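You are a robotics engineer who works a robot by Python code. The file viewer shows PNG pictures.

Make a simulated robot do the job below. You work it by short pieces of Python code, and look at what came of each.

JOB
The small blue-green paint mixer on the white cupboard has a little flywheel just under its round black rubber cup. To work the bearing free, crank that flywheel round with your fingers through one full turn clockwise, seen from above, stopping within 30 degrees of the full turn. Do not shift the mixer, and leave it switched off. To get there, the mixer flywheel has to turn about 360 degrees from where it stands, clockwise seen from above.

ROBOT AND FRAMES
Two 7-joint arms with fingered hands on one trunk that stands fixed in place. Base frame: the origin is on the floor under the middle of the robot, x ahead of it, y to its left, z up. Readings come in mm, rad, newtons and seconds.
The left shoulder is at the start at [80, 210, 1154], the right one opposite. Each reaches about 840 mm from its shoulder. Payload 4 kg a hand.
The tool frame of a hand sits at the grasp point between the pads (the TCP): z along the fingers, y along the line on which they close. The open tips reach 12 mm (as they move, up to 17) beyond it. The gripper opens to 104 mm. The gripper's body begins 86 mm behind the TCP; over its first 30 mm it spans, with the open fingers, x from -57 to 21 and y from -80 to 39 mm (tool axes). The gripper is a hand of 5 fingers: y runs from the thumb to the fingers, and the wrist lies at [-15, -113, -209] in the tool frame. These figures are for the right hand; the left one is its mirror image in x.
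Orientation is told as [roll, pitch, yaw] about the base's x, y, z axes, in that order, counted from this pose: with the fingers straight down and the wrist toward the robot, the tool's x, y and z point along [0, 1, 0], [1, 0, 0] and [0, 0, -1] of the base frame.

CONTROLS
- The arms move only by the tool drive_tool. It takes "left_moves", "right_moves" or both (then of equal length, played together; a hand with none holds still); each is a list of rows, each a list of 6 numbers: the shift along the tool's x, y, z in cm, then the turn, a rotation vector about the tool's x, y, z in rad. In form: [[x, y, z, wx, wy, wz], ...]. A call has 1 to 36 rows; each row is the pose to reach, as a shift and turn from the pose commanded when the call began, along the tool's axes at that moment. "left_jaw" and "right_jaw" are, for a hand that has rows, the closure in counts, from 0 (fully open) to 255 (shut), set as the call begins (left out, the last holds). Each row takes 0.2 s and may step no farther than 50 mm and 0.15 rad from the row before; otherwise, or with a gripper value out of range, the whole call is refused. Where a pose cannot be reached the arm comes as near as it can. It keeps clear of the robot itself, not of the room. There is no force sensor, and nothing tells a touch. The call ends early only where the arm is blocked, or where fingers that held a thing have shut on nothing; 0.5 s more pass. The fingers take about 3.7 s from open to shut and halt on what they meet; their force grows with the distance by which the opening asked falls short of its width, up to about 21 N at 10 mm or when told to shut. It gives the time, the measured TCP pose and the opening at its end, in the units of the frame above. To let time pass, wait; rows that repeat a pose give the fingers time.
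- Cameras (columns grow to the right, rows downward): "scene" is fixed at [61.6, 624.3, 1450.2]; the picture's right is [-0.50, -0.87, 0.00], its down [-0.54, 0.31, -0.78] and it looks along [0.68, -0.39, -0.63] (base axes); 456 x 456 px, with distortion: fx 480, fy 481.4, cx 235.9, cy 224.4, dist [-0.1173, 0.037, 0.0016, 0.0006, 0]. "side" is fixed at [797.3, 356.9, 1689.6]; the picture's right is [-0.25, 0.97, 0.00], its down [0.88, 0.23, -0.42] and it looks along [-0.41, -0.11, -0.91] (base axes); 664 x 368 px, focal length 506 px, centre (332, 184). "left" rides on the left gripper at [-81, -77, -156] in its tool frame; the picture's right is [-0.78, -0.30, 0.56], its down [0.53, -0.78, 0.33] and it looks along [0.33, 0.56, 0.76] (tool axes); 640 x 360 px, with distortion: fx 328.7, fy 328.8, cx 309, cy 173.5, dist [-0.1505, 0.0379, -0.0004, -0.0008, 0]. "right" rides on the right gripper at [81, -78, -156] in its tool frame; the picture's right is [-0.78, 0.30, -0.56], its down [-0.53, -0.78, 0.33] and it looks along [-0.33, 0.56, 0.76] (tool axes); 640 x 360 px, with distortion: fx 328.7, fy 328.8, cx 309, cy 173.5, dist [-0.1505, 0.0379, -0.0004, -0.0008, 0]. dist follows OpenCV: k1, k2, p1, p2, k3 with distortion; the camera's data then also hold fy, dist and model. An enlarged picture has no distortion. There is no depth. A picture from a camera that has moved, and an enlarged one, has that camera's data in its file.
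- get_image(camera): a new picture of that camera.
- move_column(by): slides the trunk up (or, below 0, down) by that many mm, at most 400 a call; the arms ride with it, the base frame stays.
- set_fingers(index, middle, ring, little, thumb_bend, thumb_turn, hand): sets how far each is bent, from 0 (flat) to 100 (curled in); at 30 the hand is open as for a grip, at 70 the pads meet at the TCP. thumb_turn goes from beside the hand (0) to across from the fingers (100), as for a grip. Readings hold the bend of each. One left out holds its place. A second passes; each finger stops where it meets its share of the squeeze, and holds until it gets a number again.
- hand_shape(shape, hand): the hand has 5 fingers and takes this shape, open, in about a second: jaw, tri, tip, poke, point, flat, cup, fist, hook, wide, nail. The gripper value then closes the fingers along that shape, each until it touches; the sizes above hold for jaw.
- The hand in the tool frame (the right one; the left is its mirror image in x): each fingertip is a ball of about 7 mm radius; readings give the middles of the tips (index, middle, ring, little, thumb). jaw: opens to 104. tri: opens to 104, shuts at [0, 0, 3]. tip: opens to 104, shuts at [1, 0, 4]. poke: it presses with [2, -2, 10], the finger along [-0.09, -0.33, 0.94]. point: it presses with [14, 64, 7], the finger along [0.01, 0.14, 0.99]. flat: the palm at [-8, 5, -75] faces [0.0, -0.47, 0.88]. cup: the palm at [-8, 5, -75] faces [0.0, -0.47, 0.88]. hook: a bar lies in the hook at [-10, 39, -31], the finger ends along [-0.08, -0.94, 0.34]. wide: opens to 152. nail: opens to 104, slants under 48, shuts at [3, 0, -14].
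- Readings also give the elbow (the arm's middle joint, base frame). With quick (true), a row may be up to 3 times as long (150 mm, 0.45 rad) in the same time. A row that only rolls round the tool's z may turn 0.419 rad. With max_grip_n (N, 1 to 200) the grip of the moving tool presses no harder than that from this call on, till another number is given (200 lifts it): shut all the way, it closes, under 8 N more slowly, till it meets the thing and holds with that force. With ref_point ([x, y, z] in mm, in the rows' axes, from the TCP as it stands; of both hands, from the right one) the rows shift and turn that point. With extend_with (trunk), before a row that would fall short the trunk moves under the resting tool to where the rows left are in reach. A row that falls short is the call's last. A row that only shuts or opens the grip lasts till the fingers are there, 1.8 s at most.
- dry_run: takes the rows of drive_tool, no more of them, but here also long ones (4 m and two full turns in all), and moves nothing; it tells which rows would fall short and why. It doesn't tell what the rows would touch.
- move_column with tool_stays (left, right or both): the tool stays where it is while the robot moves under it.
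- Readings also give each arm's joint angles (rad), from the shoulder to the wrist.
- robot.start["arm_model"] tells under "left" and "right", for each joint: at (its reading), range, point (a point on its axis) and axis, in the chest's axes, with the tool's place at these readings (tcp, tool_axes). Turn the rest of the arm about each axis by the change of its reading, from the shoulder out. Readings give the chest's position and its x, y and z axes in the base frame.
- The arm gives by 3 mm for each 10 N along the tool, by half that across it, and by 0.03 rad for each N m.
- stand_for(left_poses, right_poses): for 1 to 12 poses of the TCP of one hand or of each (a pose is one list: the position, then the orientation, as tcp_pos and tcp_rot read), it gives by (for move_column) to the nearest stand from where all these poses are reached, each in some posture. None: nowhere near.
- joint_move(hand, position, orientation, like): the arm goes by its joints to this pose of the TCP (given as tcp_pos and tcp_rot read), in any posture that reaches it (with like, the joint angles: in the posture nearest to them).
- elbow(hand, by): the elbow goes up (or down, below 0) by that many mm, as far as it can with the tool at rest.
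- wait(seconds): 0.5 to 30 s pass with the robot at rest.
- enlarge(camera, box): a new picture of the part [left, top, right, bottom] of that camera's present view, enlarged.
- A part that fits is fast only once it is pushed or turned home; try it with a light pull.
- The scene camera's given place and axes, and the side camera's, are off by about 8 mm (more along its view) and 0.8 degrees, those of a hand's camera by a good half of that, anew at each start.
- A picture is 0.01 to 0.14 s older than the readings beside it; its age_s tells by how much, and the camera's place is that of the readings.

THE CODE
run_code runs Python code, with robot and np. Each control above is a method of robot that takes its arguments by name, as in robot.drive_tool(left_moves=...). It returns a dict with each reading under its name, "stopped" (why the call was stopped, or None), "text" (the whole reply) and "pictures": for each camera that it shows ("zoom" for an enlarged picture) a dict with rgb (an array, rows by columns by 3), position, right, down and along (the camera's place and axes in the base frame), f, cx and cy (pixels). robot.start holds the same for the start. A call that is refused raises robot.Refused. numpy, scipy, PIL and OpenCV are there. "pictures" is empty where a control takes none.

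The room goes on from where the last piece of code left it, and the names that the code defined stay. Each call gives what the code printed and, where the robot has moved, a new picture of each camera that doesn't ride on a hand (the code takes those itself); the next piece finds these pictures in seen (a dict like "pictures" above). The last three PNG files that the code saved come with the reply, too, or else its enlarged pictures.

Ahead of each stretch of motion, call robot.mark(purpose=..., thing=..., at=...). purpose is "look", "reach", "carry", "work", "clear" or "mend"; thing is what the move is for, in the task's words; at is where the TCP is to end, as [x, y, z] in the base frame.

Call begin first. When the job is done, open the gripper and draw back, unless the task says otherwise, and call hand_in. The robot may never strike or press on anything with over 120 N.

Request:
begin()

```text
The code runs in /workdir/runs/start0.
time: 0.0
left_tcp_pos: [292.6, 354.3, 1055.5]
left_tcp_rot: [-0.002, 0.001, -0.001]
left_finger_gap: 104.0
left_shape: jaw
left_bend: [30.0, 30.0, 30.0, 30.0, 30.0, 97.0]
left_fingertips: [[-6.0, 57.9, 2.9], [11.2, 60.3, 4.2], [28.6, 60.1, 0.1], [43.3, 57.1, -18.7], [0.0, -59.5, 2.7]]
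left_joint angles: [-1.489, -1.161, 2.552, 2.269, 1.546, -1.981, 0.333]
left_elbow: [47.1, 474.8, 1023.3]
right_tcp_pos: [573.2, 6.0, 1069.7]
right_tcp_rot: [-0.003, 0.003, 0.0]
right_finger_gap: 103.7
right_shape: jaw
right_bend: [30.0, 30.0, 30.0, 30.0, 30.0, 97.0]
right_fingertips: [[5.4, 58.2, 2.5], [-10.6, 59.0, 3.8], [-28.0, 58.6, -0.1], [-43.0, 56.7, -18.8], [-0.1, -59.4, 2.5]]
right_joint angles: [-0.208, 1.243, -0.438, 1.346, 0.138, -1.948, 0.578]
right_elbow: [356.3, -163.6, 1037.9]
trunk travel left (down, up): [-529.0, 311.0]
chest position: [2.8, 1.3, 1153.6]
chest axes: [[1.0, 0.0, -0.0022], [0.0, 1.0, -0.0014], [0.0022, 0.0014, 1.0]]
at 0 s; pictures: scene, side
```

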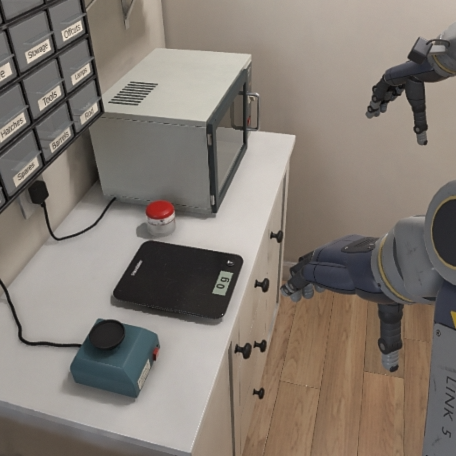

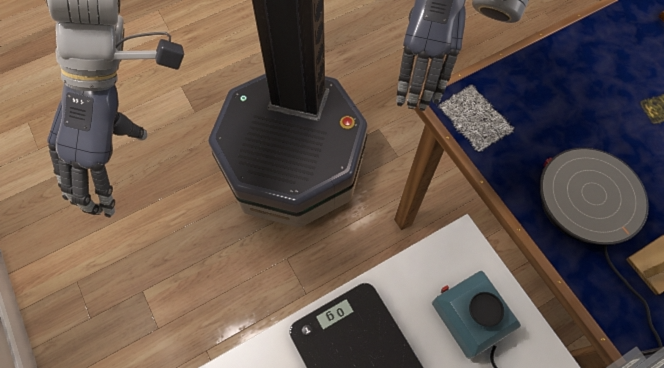

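```python
from PIL import Image
import json
print(robot.start.keys())
print(robot.start['arm_model'])
for k,v in robot.start['pictures'].items():
    print(k,{a:b for a,b in v.items() if a!='rgb'})
z1=robot.enlarge(camera='scene',box=[60,300,170,410])
z2=robot.enlarge(camera='side',box=[425,260,535,368])
for z in (z1,z2):
    print(z['text']); print({a:b for a,b in z['pictures']['zoom'].items() if a!='rgb'}, z['pictures']['zoom']['rgb'].shape)
```

```text
dict_keys(['stopped', 'text', 'time', 'left_tcp_pos', 'left_tcp_rot', 'left_finger_gap', 'left_shape', 'left_bend', 'left_fingertips', 'left_joint angles', 'left_elbow', 'right_tcp_pos', 'right_tcp_rot', 'right_finger_gap', 'right_shape', 'right_bend', 'right_fingertips', 'right_joint angles', 'right_elbow', 'trunk travel left (down, up)', 'chest position', 'chest axes', 'pictures', 'arm_model'])
{'left': {'at': [-1.48824, -1.16047, 2.55115, 2.26858, 1.54671, -1.98008, 0.33318], 'range': [[-1.8675, 1.8675], [-1.15192, 2.16421], [-2.56563, 2.56563], [0.03491, 2.56563], [-2.86234, 2.86234], [-2.00713, 2.00713], [-3.00197, 3.00197]], 'point': [[77.4, 208.3, 70.6], [77.5, 208.4, 0.6], [70.8, 290.7, -35.3], [44.6, 475.2, -134.1], [82.3, 427.6, -57.1], [174.3, 366.4, 114.4], [216.5, 366.4, 58.6]], 'axis': [[-0.0022, -0.0014, 1.0], [-0.9966, -0.0824, -0.0023], [0.0747, -0.9144, 0.3979], [0.8473, -0.1522, -0.5089], [-0.451, 0.3, -0.8406], [-0.2602, -0.9451, -0.1977], [-0.6038, -0.0006, 0.7972]], 'slides': [False, False, False, False, False, False, False], 'tcp': [288.3, 351.5, -94.6], 'tool_axes': [[-0.0005, 1.0, 0.0003], [1.0, 0.0005, 0.0024], [0.0024, 0.0003, -1.0]]}, 'right': {'at': [-0.20787, 1.24233, -0.4386, 1.34547, 0.13788, -1.94744, 0.57753], 'range': [[-1.8675, 1.8675], [-1.15192, 2.16421], [-2.56563, 2.56563], [0.03491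, 2.56563], [-2.86234, 2.86234], [-2.00713, 2.00713], [-3.00197, 3.00197]], 'point': [[77.4, -211.7, 70.0], [77.5, -211.6, 0.0], [160.9, -194.0, -28.9], [351.6, -162.3, -113.3], [372.7, -115.4, -29.8], [453.9, -12.1, 126.2], [496.3, -12.0, 70.4]], 'axis': [[0.0022, 0.0014, -1.0], [0.2064, -0.9785, -0.0009], [0.9268, 0.1958, -0.3204], [0.3201, -0.8581, 0.4015], [0.3984, 0.5064, 0.7648], [0.4351, -0.8383, 0.3285], [0.6043, 0.0015, -0.7967]], 'slides': [False, False, False, False, False, False, False], 'tcp': [568.1, 3.3, -82.6], 'tool_axes': [[-0.0002, 1.0, 0.0017], [1.0, 0.0002, 0.0032], [0.0032, 0.0017, -1.0]]}}
scene {'position': array([  61.6,  624.3, 1450.2]), 'right': array([-0.501 , -0.8654,  0.    ]), 'down': array([-0.5414,  0.3134, -0.7802]), 'along': array([ 0.6752, -0.3909, -0.6256]), 'f': 480.0, 'cx': 235.9, 'cy': 224.4, 'fy': 481.4, 'dist': array([-0.1173,  0.037 ,  0.0016,  0.0006,  0.    ]), 'model': 'radial', 'age_s': 0.04}
right {'position': array([ 496.3,   87.6, 1225.7]), 'right': array([ 0.2962, -0.7758,  0.5573]), 'down': array([-0.7771, -0.5349, -0.3317]), 'along': array([ 0.5554, -0.3348, -0.7612]), 'f': 328.7, 'cx': 309.0, 'cy': 173.5, 'fy': 328.8, 'dist': array([-0.1505,  0.0379, -0.0004, -0.0008,  0.    ]), 'model': 'radial', 'age_s': 0.039}
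left {'position': array([ 215.3,  273.3, 1212.4]), 'right': array([-0.2982, -0.7775, -0.5536]), 'down': array([-0.7778,  0.5342, -0.3312]), 'along': array([ 0.5533,  0.3319, -0.7641]), 'f': 328.7, 'cx': 309.0, 'cy': 173.5, 'fy': 328.8, 'dist': array([-0.1505,  0.0379, -0.0004, -0.0008,  0.    ]), 'model': 'radial', 'age_s': 0.043}
side {'position': array([ 797.3,  356.9, 1689.6]), 'right': array([-0.253 ,  0.9675,  0.    ]), 'down': array([ 0.8785,  0.2297, -0.419 ]), 'along': array([-0.4053, -0.106 , -0.908 ]), 'f': 505.5, 'cx': 332.0, 'cy': 184.0, 'age_s': 0.042}
3.95 times; it has an f, cx and cy of its own
{'position': array([  61.6,  624.3, 1450.2]), 'right': array([-0.501 , -0.8654,  0.    ]), 'down': array([-0.5414,  0.3134, -0.7802]), 'along': array([ 0.6752, -0.3909, -0.6256]), 'f': 1897.0, 'cx': 717.6, 'cy': -298.7, 'age_s': 0.04} (456, 456, 3)
3.41 times; it has an f, cx and cy of its own
{'position': array([ 797.3,  356.9, 1689.6]), 'right': array([-0.253 ,  0.9675,  0.    ]), 'down': array([ 0.8785,  0.2297, -0.419 ]), 'along': array([-0.4053, -0.106 , -0.908 ]), 'f': 1722.6, 'cx': -172.3, 'cy': -259.0, 'age_s': 0.042} (368, 664, 3)
at 0 s; pictures: 002_zoom.png, 003_zoom.png
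```

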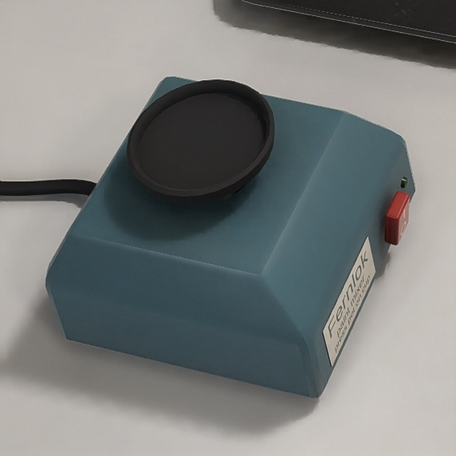

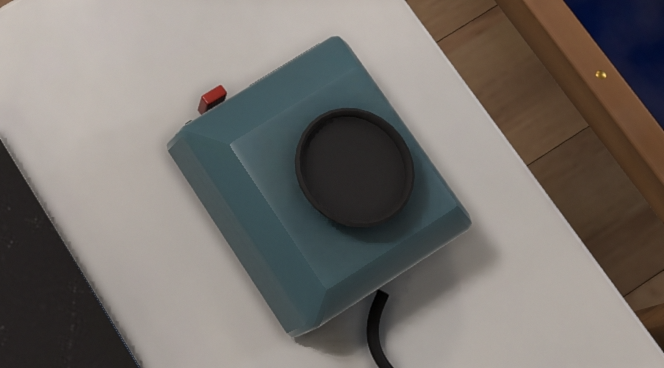

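```python
import cv2
def save(p,name,gain=1.0,gamma=1.0,scale=1):
    a=p['rgb'] if isinstance(p,dict) else p
    a=(np.clip((a/255.0*gain),0,1)**gamma*255).astype(np.uint8)
    if scale!=1: a=cv2.resize(a,None,fx=scale,fy=scale,interpolation=cv2.INTER_CUBIC)
    Image.fromarray(a).save(name)
z3=robot.enlarge(camera='scene',box=[75,305,145,375])['pictures']['zoom']
save(z3,'a.png',gamma=0.5,scale=2)
L=robot.get_image(camera='left')['pictures']['left']
R=robot.get_image(camera='right')['pictures']['right']
save(L,'b.png',scale=2);save(R,'c.png')
```

```text
at 0 s; pictures: a.png, b.png, c.png
```

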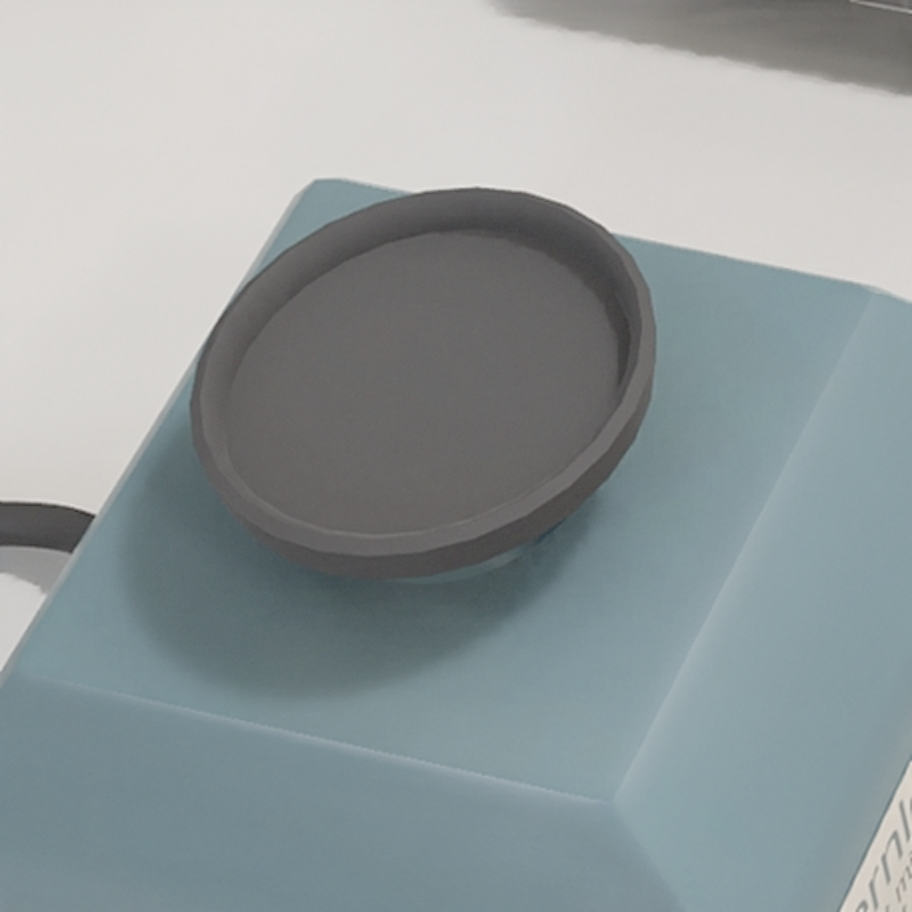

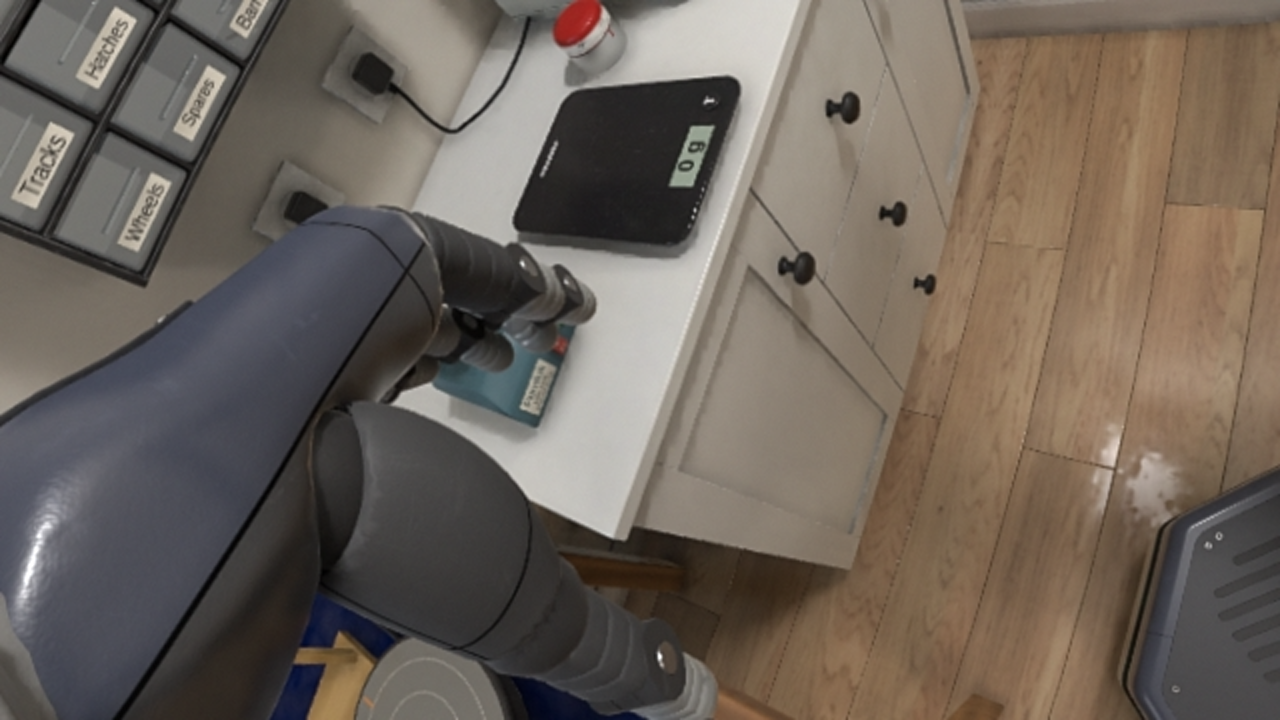

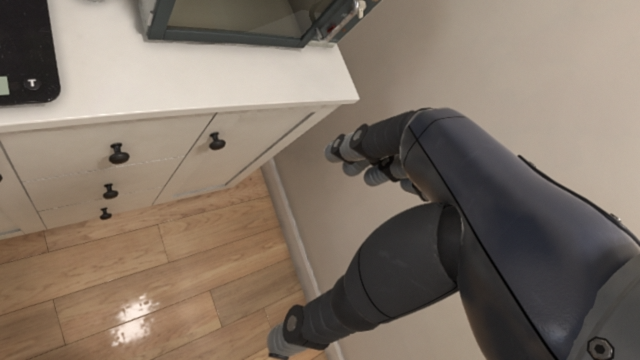

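```python
def ray(p,u,v):
    x=(u-p['cx'])/p['f']; y=(v-p['cy'])/p.get('fy',p['f'])
    if 'dist' in p:
        K=np.array([[p['f'],0,p['cx']],[0,p['fy'],p['cy']],[0,0,1]])
        x,y=cv2.undistortPointsIter(np.array([[[u,v]]],float),K,np.array(p['dist']),None,None,(3,50,1e-9))[0,0]
    d=x*p['right']+y*p['down']+p['along']
    return np.array(p['position'],float),d/np.linalg.norm(d)
def proj(p,X):
    X=np.atleast_2d(X)-p['position']
    x=X@p['right']/(X@p['along']); y=X@p['down']/(X@p['along'])
    if 'dist' in p:
        k1,k2,p1,p2,k3=p['dist']; r2=x*x+y*y; s=1+k1*r2+k2*r2*r2
        x,y=x*s+2*p1*x*y+p2*(r2+2*x*x), y*s+p1*(r2+2*y*y)+2*p2*x*y
    return np.c_[x*p['f']+p['cx'],y*p.get('fy',p['f'])+p['cy']]
def tri(rs):
    A=np.zeros((3,3));b=np.zeros(3)
    for o,d in rs:
        M=np.eye(3)-np.outer(d,d);A+=M;b+=M@o
    X=np.linalg.solve(A,b)
    return X,[np.linalg.norm(np.cross(X-o,d)) for o,d in rs]
def onz(p,u,v,z):
    o,d=ray(p,u,v); return o+d*(z-o[2])/d[2]
np.set_printoptions(precision=2,suppress=True)
A=z1['pictures']['zoom'];B=z2['pictures']['zoom']
for n,a,b in [('cup',(200,138),(354,167)),('top front right',(343,111),(231,144)),('top front left',(262,276),(358,66)),('top back right',(165,77),(326,289)),('switch',(399,205),(212,96)),('low front right',(403,138),(168,147)),('low front left',(306,340),(338,37))]:
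    print(n,tri([ray(A,*a),ray(B,*b)]))
S=robot.start['pictures']
print('corner',tri([ray(S['scene'],191,453),ray(S['side'],468,214),ray(L,308,268)]))
z4=robot.enlarge(camera='side',box=[455,278,520,340])['pictures']['zoom']
save(z4,'a.png',gamma=0.5,scale=2)
z5=robot.enlarge(camera='left',box=[200,140,310,220])['pictures']['zoom']
save(z5,'b.png',gamma=0.7,scale=2)
z6=robot.enlarge(camera='scene',box=[95,330,130,360])['pictures']['zoom']
save(z6,'c.png',gain=2.5,gamma=0.8,scale=2)
```

```text
cup (array([576.34, 562.27, 847.05]), [np.float64(0.14977656219065769), np.float64(0.1497765621906314)])
top front right (array([575.67, 505.55, 829.23]), [np.float64(0.39129026736065214), np.float64(0.3912902673607618)])
top front left (array([519.29, 561.55, 826.09]), [np.float64(1.1251728186336936), np.float64(1.1251728186335959)])
top back right (array([632.43, 562.31, 826.12]), [np.float64(0.6472660448147634), np.float64(0.6472660448149005)])
switch (array([545.01, 497.47, 796.56]), [np.float64(0.6295235110182762), np.float64(0.6295235110182862)])
low front right (array([576.93, 481.19, 795.09]), [np.float64(0.5772308398997258), np.float64(0.5772308398998774)])
low front left (array([499.5 , 554.49, 804.35]), [np.float64(1.2485980319423777), np.float64(1.2485980319423837)])
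corner (array([379.58, 521.98, 769.32]), [np.float64(6.730032818741943), np.float64(2.1114389436798118), np.float64(5.245879778388846)])
at 0 s; pictures: a.png, b.png, c.png
```

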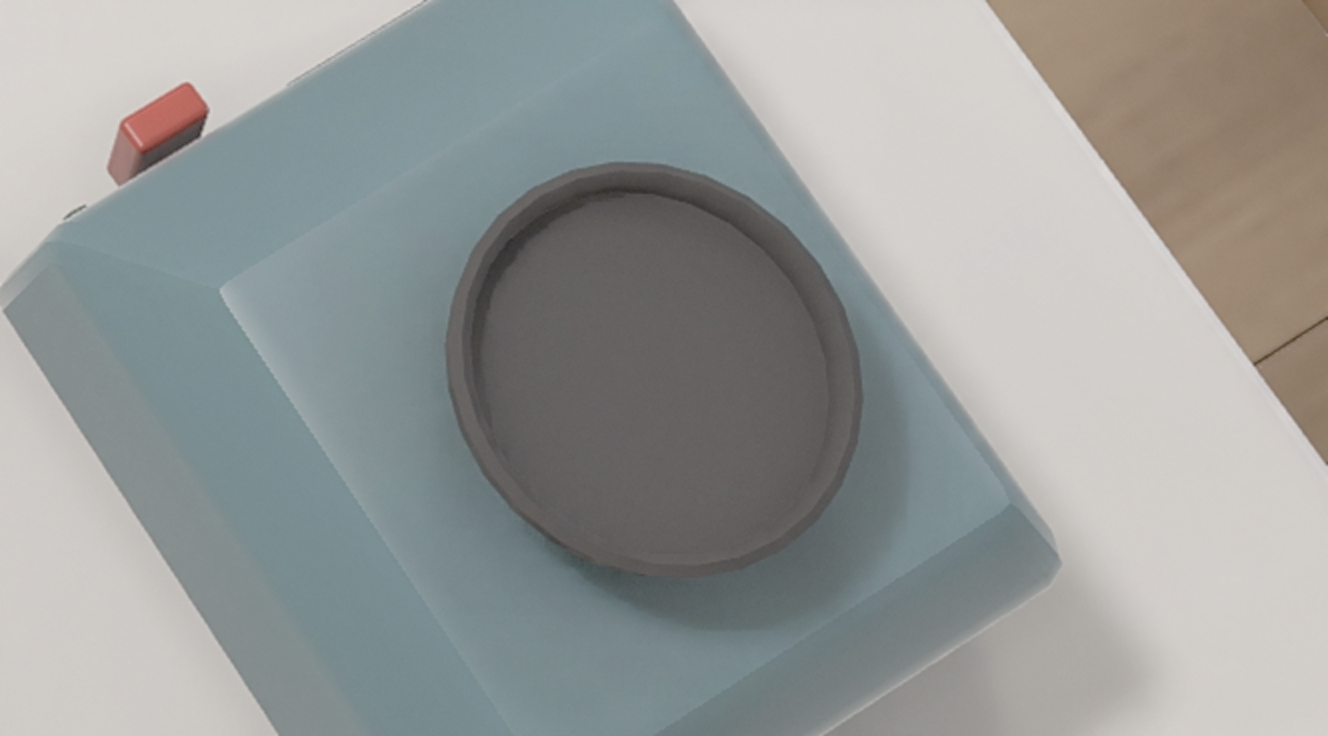

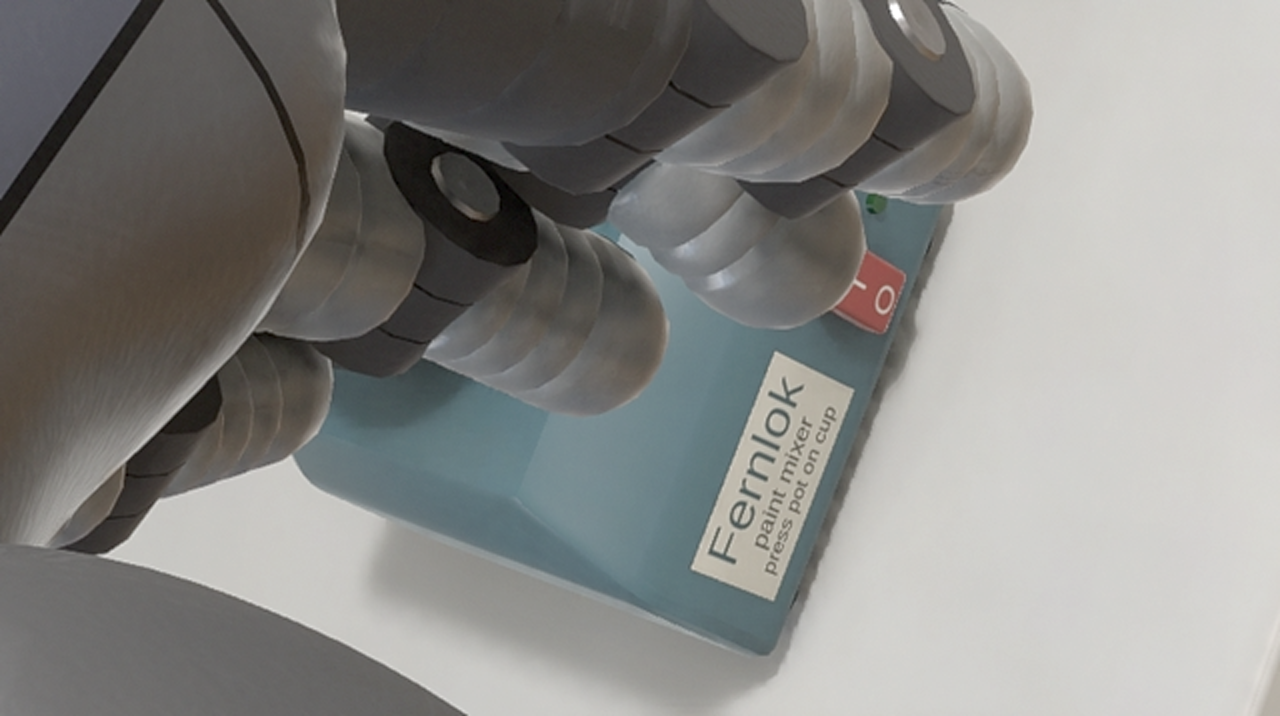

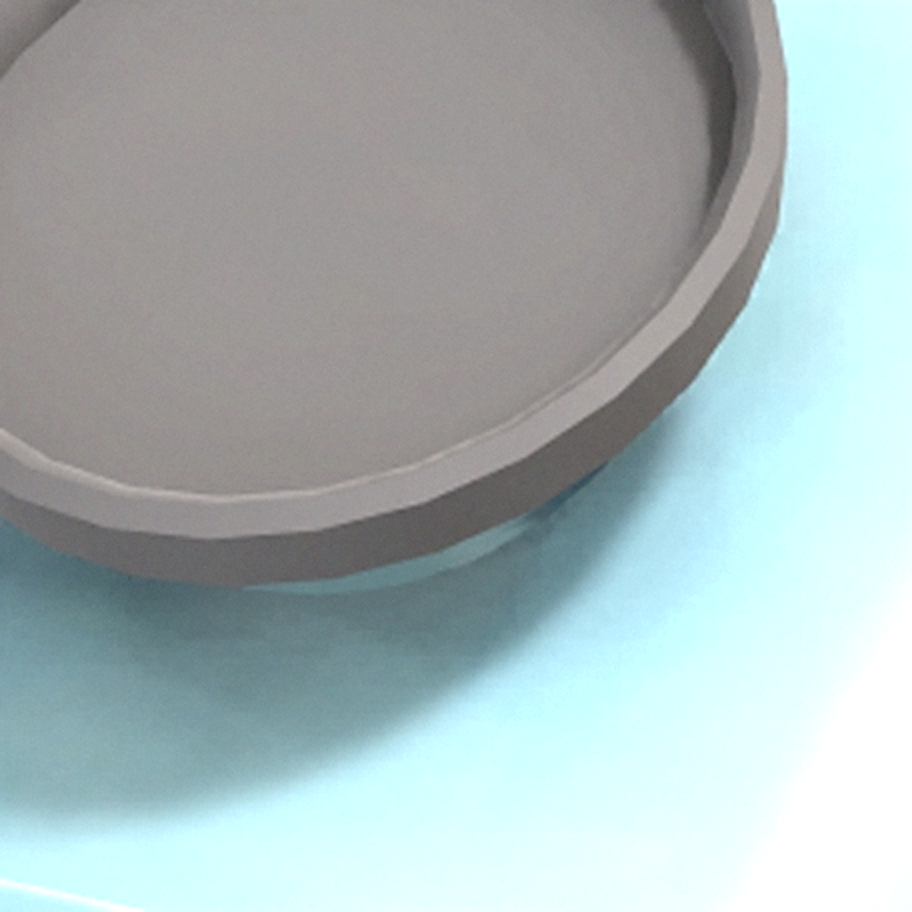

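```python
sd=S['side'];sc=S['scene']
print('leg foot',onz(sd,403,225,0))
for z in (700,750,800): print(z,'table corner',onz(sd,422,108,z),onz(sd,610,0,z),onz(sd,620,365,z))
print('cupboard',[onz(sd,*p,765) for p in [(468,214),(200,367),(570,367)]])
print('cupboard',[onz(sc,*p,765) for p in [(191,453),(296,135),(0,400),(0,293),(95,185)]])
print('rack lower corner (side, left cam)',tri([ray(sd,638,347),ray(L,72,142)]))
print('scale',[onz(sd,*p,785) for p in [(290,322),(370,283),(420,367)]])
print('socket',tri([ray(sc,38,192),ray(L,186,37)]))
save(sd,'a.png',scale=2);save(sc,'b.png',scale=2)
```

```text
leg foot [134.4  443.93   0.  ]
700 table corner [115.21 394.05 700.  ] [-334.71  805.49  700.  ] [577.61 850.25 700.  ]
750 table corner [149.68 392.17 750.  ] [-277.52  782.83  750.  ] [588.71 825.32 750.  ]
800 table corner [184.14 390.29 800.  ] [-220.32  760.16  800.  ] [599.81 800.4  800.  ]
cupboard [array([379.8 , 523.34, 765.  ]), array([778.8 , 116.53, 765.  ]), array([617.22, 734.42, 765.  ])]
cupboard [array([375.  , 518.53, 765.  ]), array([1080.44, -173.43,  765.  ]), array([601.62, 752.01, 765.  ]), array([848.65, 710.95, 765.  ]), array([1123.08,  428.99,  765.  ])]
rack lower corner (side, left cam) (array([ 630.42,  690.99, 1068.49]), [np.float64(4.586205349114454), np.float64(4.586205349114481)])
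scale [array([669.49, 247.47, 785.  ]), array([566.81, 367.6 , 785.  ]), array([685.21, 481.18, 785.  ])]
socket (array([953.44, 574.54, 908.3 ]), [np.float64(9.376631007252717), np.float64(9.376631007252728)])
at 0 s; pictures: a.png, b.png
```

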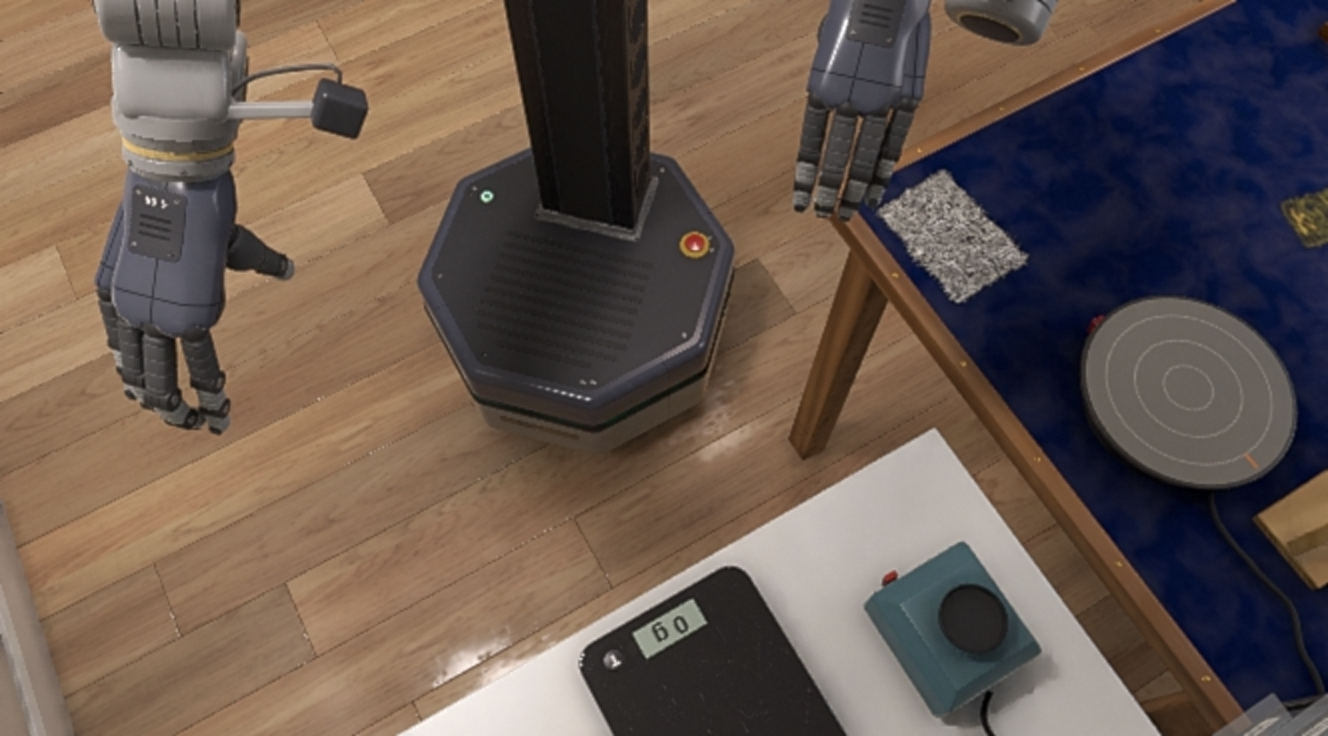

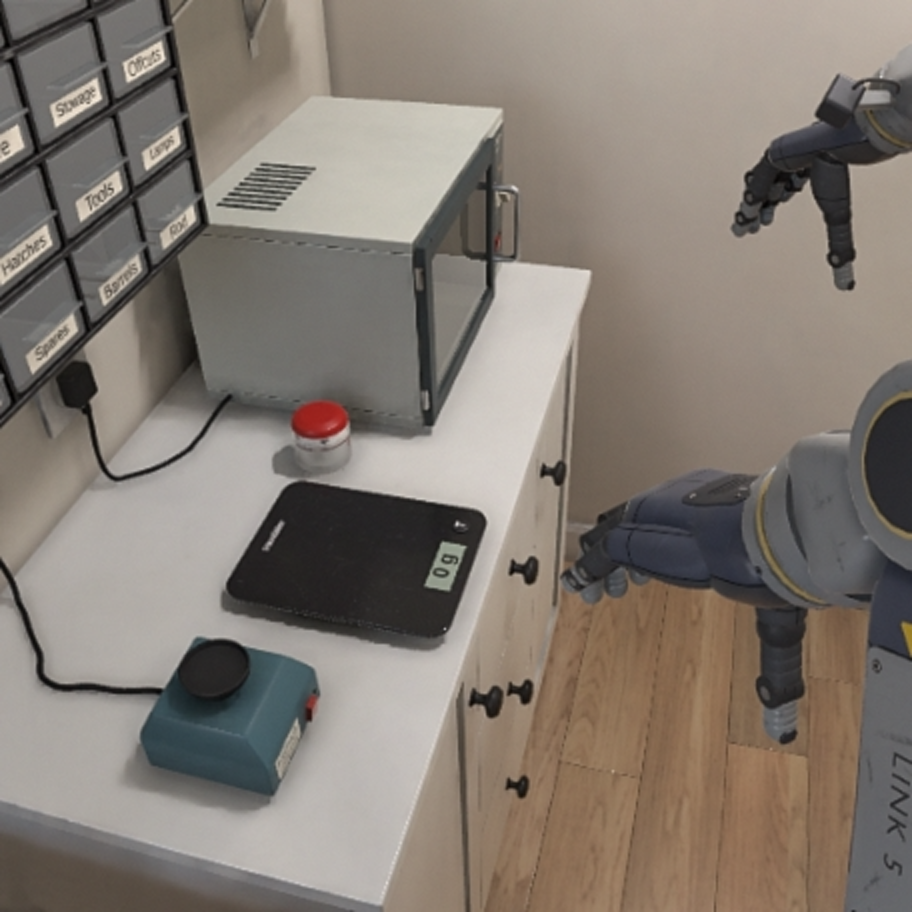

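```python
from scipy.spatial.transform import Rotation as Rot, Slerp
R0=np.array([[0,1,0],[1,0,0],[0,0,-1]],float).T
def Rof(rpy): return Rot.from_euler('xyz',rpy).as_matrix()@R0
def rpyof(Rm): return Rot.from_matrix(Rm@R0.T).as_euler('xyz')
st=robot.start
cmd={'p':np.array(st['left_tcp_pos'],float),'R':Rof(st['left_tcp_rot'])}
def rows_for(poses,base=None):
    b=base or cmd
    return [list(map(float,np.r_[b['R'].T@(p-b['p'])/10,Rot.from_matrix(b['R'].T@Rm).as_rotvec()])) for p,Rm in poses]
def line(p0,Ra,p1,Rb,n,ease=True):
    s=Slerp([0,1],Rot.from_matrix([Ra,Rb])); t=np.arange(1,n+1)/n
    if ease: t=0.5*t+0.5*(3*t*t-2*t**3)
    return [(p0+(p1-p0)*k,s(min(k,1)).as_matrix()) for k in t]
def go(poses,**kw):
    global last
    r=robot.drive_tool(left_moves=rows_for(poses),**kw); last=r
    cmd['p'],cmd['R']=np.array(poses[-1][0],float),poses[-1][1]
    print('stopped',r['stopped'],'t',r['time'],'tcp',r['left_tcp_pos'],'err',np.array(r['left_tcp_pos'])-cmd['p'],'rot err mrad',1000*Rot.from_matrix(Rof(r['left_tcp_rot'])@cmd['R'].T).as_rotvec(),'gap',r['left_finger_gap'],'q',r['left_joint angles'])
    return r
am=st['arm_model']['left']
def fk(q,chest=None,axes=None):
    chest=np.array(st['chest position']) if chest is None else np.array(chest)
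    Cx=np.array(st['chest axes'] if axes is None else axes).T
    Rm=np.eye(3);t=np.zeros(3);pts=[]
    for i in range(7):
        a=np.array(am['axis'][i]);p=np.array(am['point'][i])
        pts.append(Rm@p+t)
        Ri=Rot.from_rotvec(a/np.linalg.norm(a)*(q[i]-am['at'][i])).as_matrix()
        t=t+Rm@(p-Ri@p);Rm=Rm@Ri
    return chest+Cx@(Rm@np.array(am['tcp'])+t),Cx@Rm@np.array(am['tool_axes']).T,np.array(pts)@Cx.T+chest
print(fk(st['left_joint angles']))
def campose(p,Rm):
    c=dict(L); c['position']=p+Rm@np.array([-81,-77,-156.]);c['right']=Rm@np.array([-0.78,-0.30,0.56]);c['down']=Rm@np.array([0.53,-0.78,0.33]);c['along']=Rm@np.array([0.33,0.56,0.76]);return c
P1=np.array([485,480,850.]);R1=Rof([0,-np.radians(53),np.radians(40)])
c=campose(P1,R1);print(c['position'],proj(c,[576,562,835]))
way=line(cmd['p'],cmd['R'],P1,R1,14)
print(robot.dry_run(left_moves=rows_for(way))['text'])
```

```text
(array([ 290.87,  352.78, 1058.  ]), array([[-0.,  1.,  0.],
       [ 1.,  0.,  0.],
       [ 0.,  0., -1.]]), array([[  80.36,  209.7 , 1223.74],
       [  80.3 ,  209.7 , 1153.74],
       [  73.58,  291.97, 1117.78],
       [  47.32,  476.41, 1018.87],
       [  85.09,  428.82, 1095.84],
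       [ 177.3 ,  367.64, 1267.24],
       [ 219.38,  367.65, 1211.35]]))
[406.13 308.08 882.39] [[350.8  198.97]]
every row is in reach
left fingertips at the last pose, as now bent (base frame): [[516.0, 499.0, 897.0], [506.0, 513.0, 897.0], [494.0, 524.0, 900.0], [471.0, 525.0, 909.0], [458.0, 458.0, 804.0]]
at 0 s; pictures: scene, side
```

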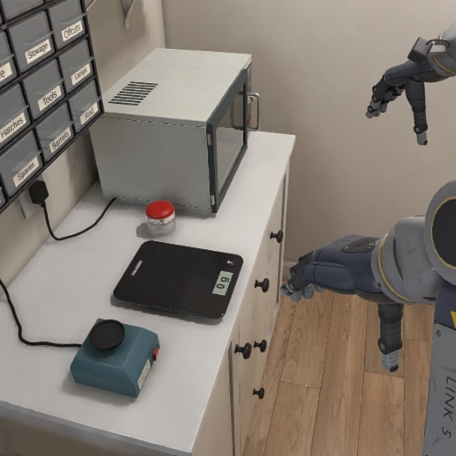

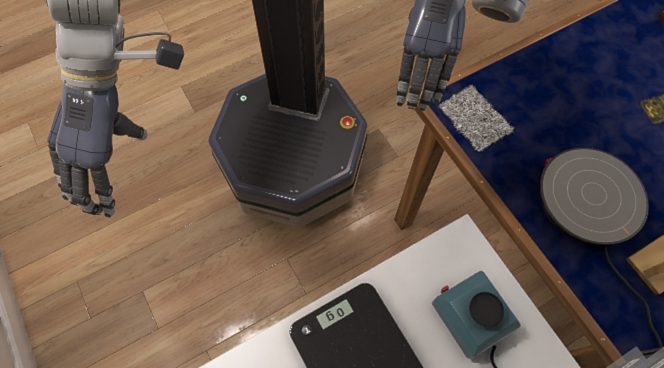

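```python
P1=np.array([485,480,853.]);R1=Rof([0,-np.radians(57),np.radians(40)])
robot.mark(purpose='reach',thing='mixer flywheel',at=P1.tolist())
r=go(line(cmd['p'],cmd['R'],P1,R1,15))
print(r['text'])
L1=robot.get_image(camera='left')['pictures']['left']
save(L1,'a.png',scale=2)
u,v=proj(L1,[576,562,835])[0];print(u,v)
Z1=robot.enlarge(camera='left',box=[int(u-53),int(v-30),int(u+53),int(v+30)])['pictures']['zoom']
save(Z1,'b.png',gamma=0.7,scale=2)
```

```text
stopped None t 4.0 tcp [485.0, 480.9, 855.5] err [0.  0.9 2.5] rot err mrad [ 0.75 -0.89 -2.13] gap 104.0 q [0.524, -0.112, 0.024, 1.674, -2.065, -0.168, 2.065]
time: 4.0
left_tcp_pos: [485.0, 480.9, 855.5]
left_tcp_rot: [0.0, -0.996, 0.696]
left_finger_gap: 104.0
left_shape: jaw
left_bend: [30.0, 30.0, 30.0, 30.0, 30.0, 97.0]
left_fingertips: [[-6.0, 57.9, 2.9], [11.2, 60.3, 4.2], [28.6, 60.1, 0.1], [43.3, 57.1, -18.7], [0.0, -59.5, 2.7]]
left_joint angles: [0.524, -0.112, 0.024, 1.674, -2.065, -0.168, 2.065]
left_elbow: [32.9, 181.1, 856.8]
right_tcp_pos: [573.0, 6.1, 1069.2]
right_tcp_rot: [-0.003, 0.003, 0.0]
right_finger_gap: 103.7
right_shape: jaw
right_bend: [30.0, 30.0, 30.0, 30.0, 30.0, 97.0]
right_fingertips: [[5.4, 58.2, 2.5], [-10.6, 59.0, 3.8], [-28.0, 58.6, -0.1], [-43.0, 56.7, -18.8], [-0.1, -59.4, 2.5]]
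right_joint angles: [-0.209, 1.243, -0.44, 1.344, 0.138, -1.95, 0.578]
right_elbow: [352.5, -160.7, 1039.4]
left joints allow a turn about the tool's z of: [0.0, -5.411]
trunk travel left (down, up): [-529.0, 311.0]
chest position: [3.9, 0.1, 1154.1]
chest axes: [[1.0, 0.0, -0.0024], [0.0, 1.0, -0.0009], [0.0024, 0.0009, 1.0]]
359.33172015656925 213.7925064005178
at 4 s; pictures: scene, side, a.png, b.png
```

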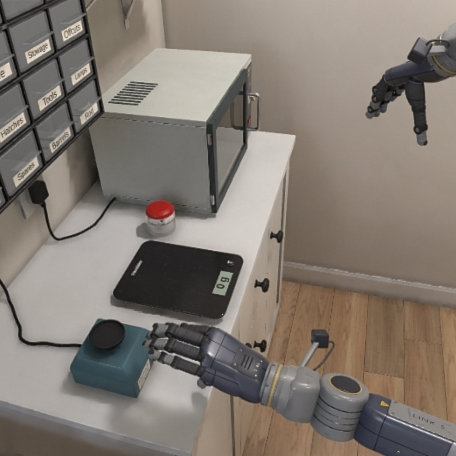

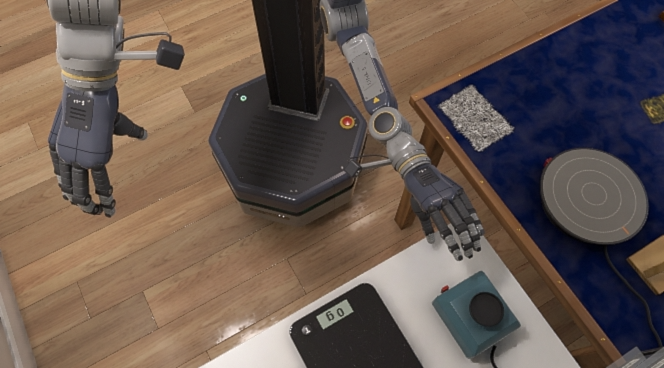

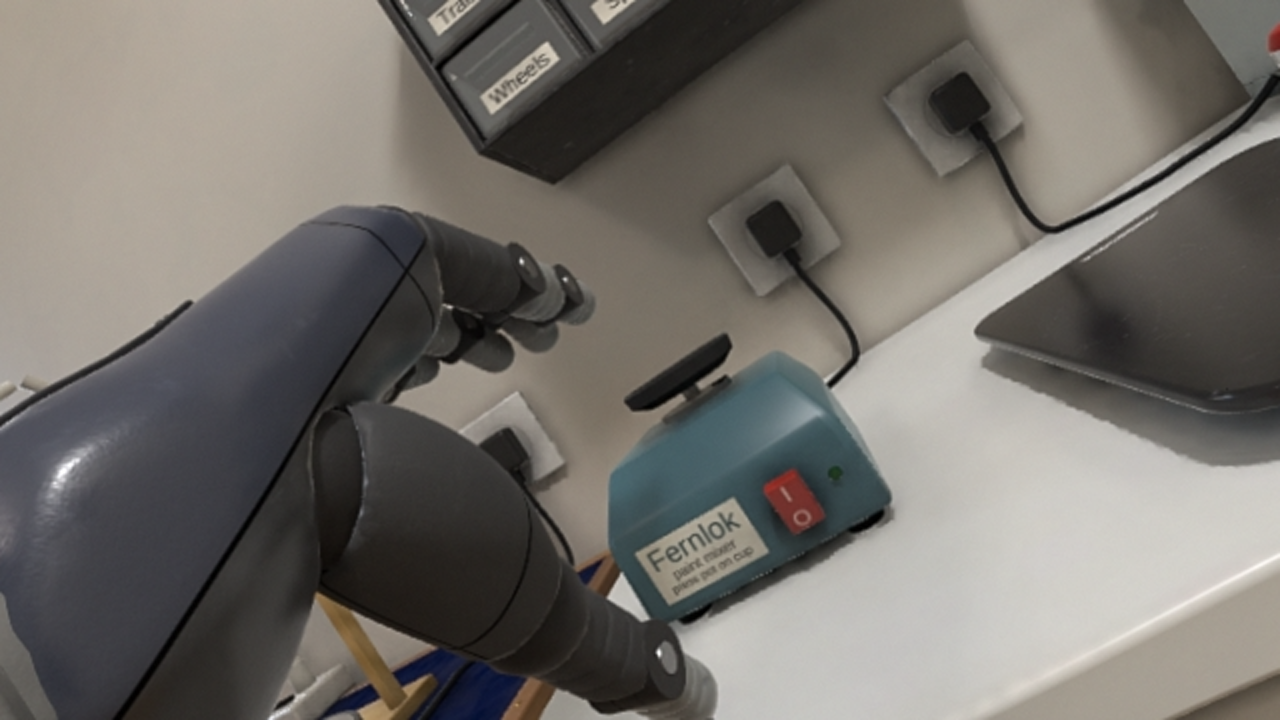

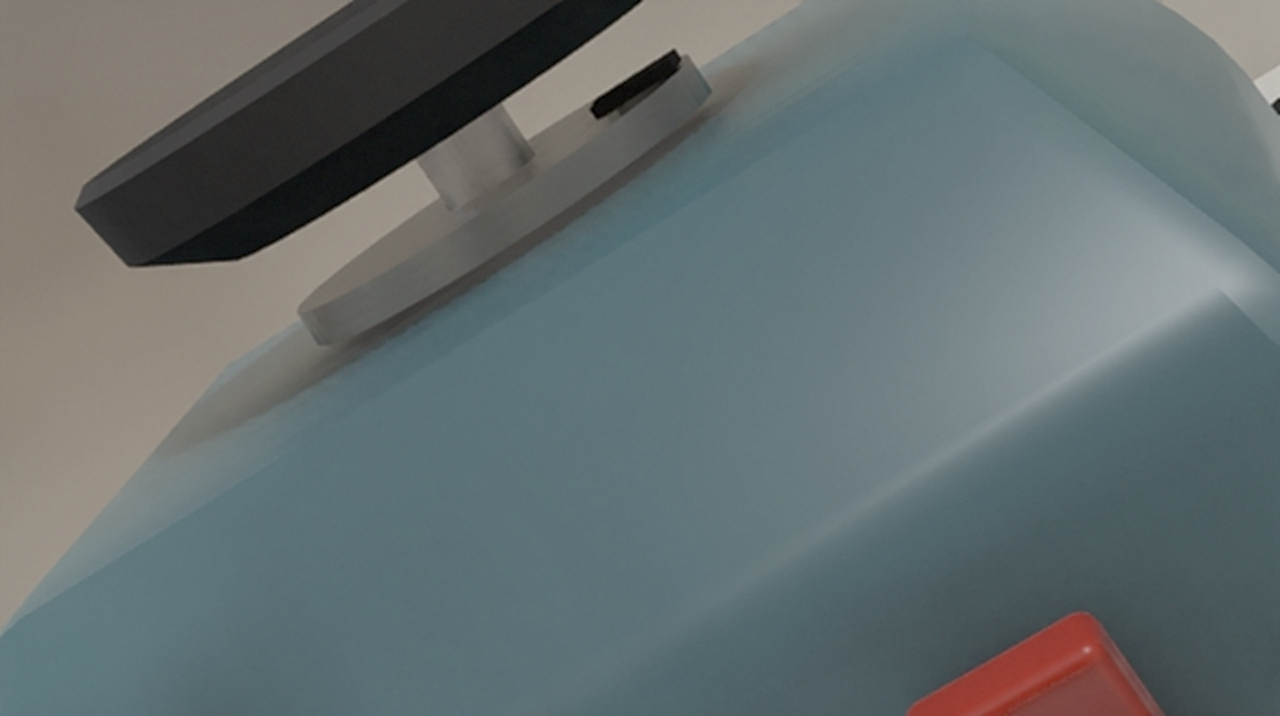

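```python
def level(p,X,W=1200,H=700,s=14):
    # virtual upright camera aimed at X, s px per mm
    a=np.array(X,float)-p['position'];D=np.linalg.norm(a);a/=D
    rt=np.cross(a,[0,0,1]);rt/=np.linalg.norm(rt);dn=np.cross(a,rt)
    c={'position':p['position'],'right':rt,'down':dn,'along':a,'f':s*D,'cx':W/2,'cy':H/2}
    uu,vv=np.meshgrid(np.arange(W),np.arange(H))
    P=p['position']+((uu.ravel()-W/2)/c['f'])[:,None]*rt+((vv.ravel()-H/2)/c['f'])[:,None]*dn+a
    m=proj(p,P).reshape(H,W,2).astype(np.float32)
    c['rgb']=cv2.remap(p['rgb'],m[...,0],m[...,1],cv2.INTER_CUBIC);return c
Z1=robot.enlarge(camera='left',box=[290,160,396,220])['pictures']['zoom']
X,e=tri([ray(L1,337.5,183.5),ray(A,200,138),ray(B,354,167)]);print(X,e)
print(tri([ray(L1,397,251),ray(L,280,172)]),tri([ray(A,399,215),ray(B,210,100)]))
V1=level(Z1,X-[0,0,10]);save(V1,'a.png',gamma=0.6)
print(V1['along'],V1['position'])
```

```text
[573.85 561.25 862.32] [np.float64(7.419194975542246), np.float64(8.258417902579442), np.float64(6.691636636817386)]
(array([544.97, 499.58, 807.2 ]), [np.float64(1.2525059283714164), np.float64(1.2525059283712328)]) (array([545.44, 497.97, 789.64]), [np.float64(0.5415279952415625), np.float64(0.541527995241587)])
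[ 0.55  0.83 -0.08] [404.6 307.7 876.3]
at 4 s; pictures: a.png
```

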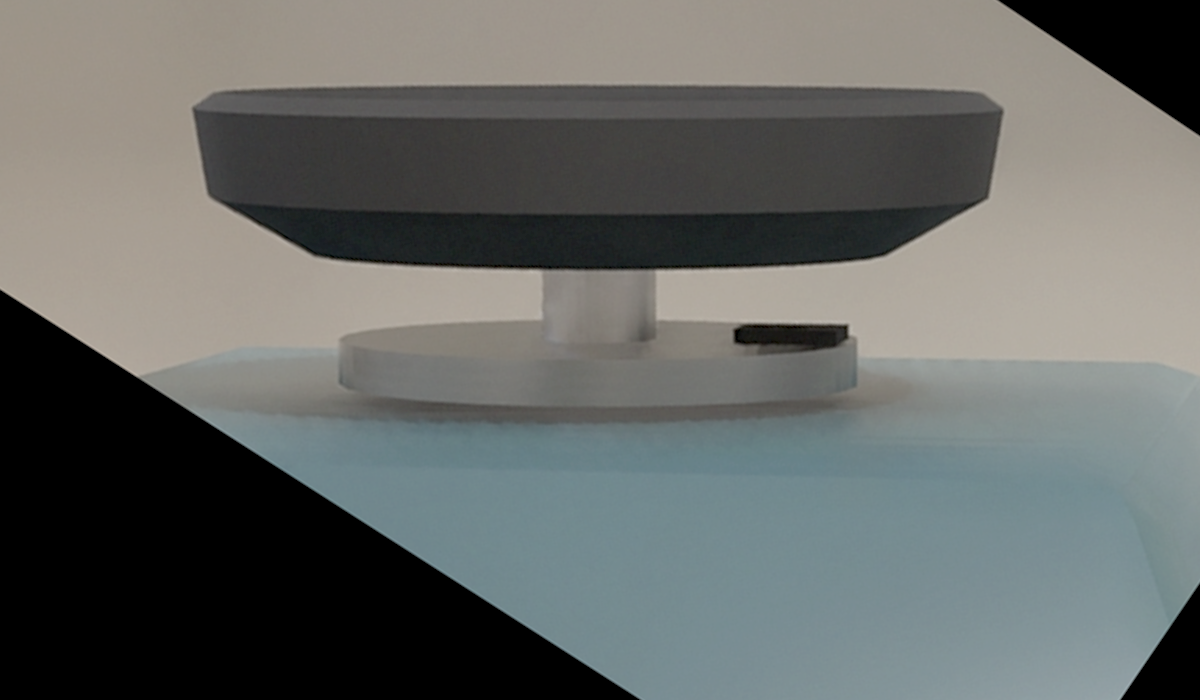

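```python
T1=robot.enlarge(camera='left',box=[235,115,315,175])['pictures']['zoom'];save(T1,'a.png',gamma=0.6,scale=2)
T2=robot.enlarge(camera='scene',box=[355,80,435,155])['pictures']['zoom'];save(T2,'b.png',gamma=0.6,scale=2)
T3=robot.enlarge(camera='side',box=[420,210,500,268])['pictures']['zoom'];save(T3,'c.png',gamma=0.6,scale=2)
```

```text
at 4 s; pictures: a.png, b.png, c.png
```

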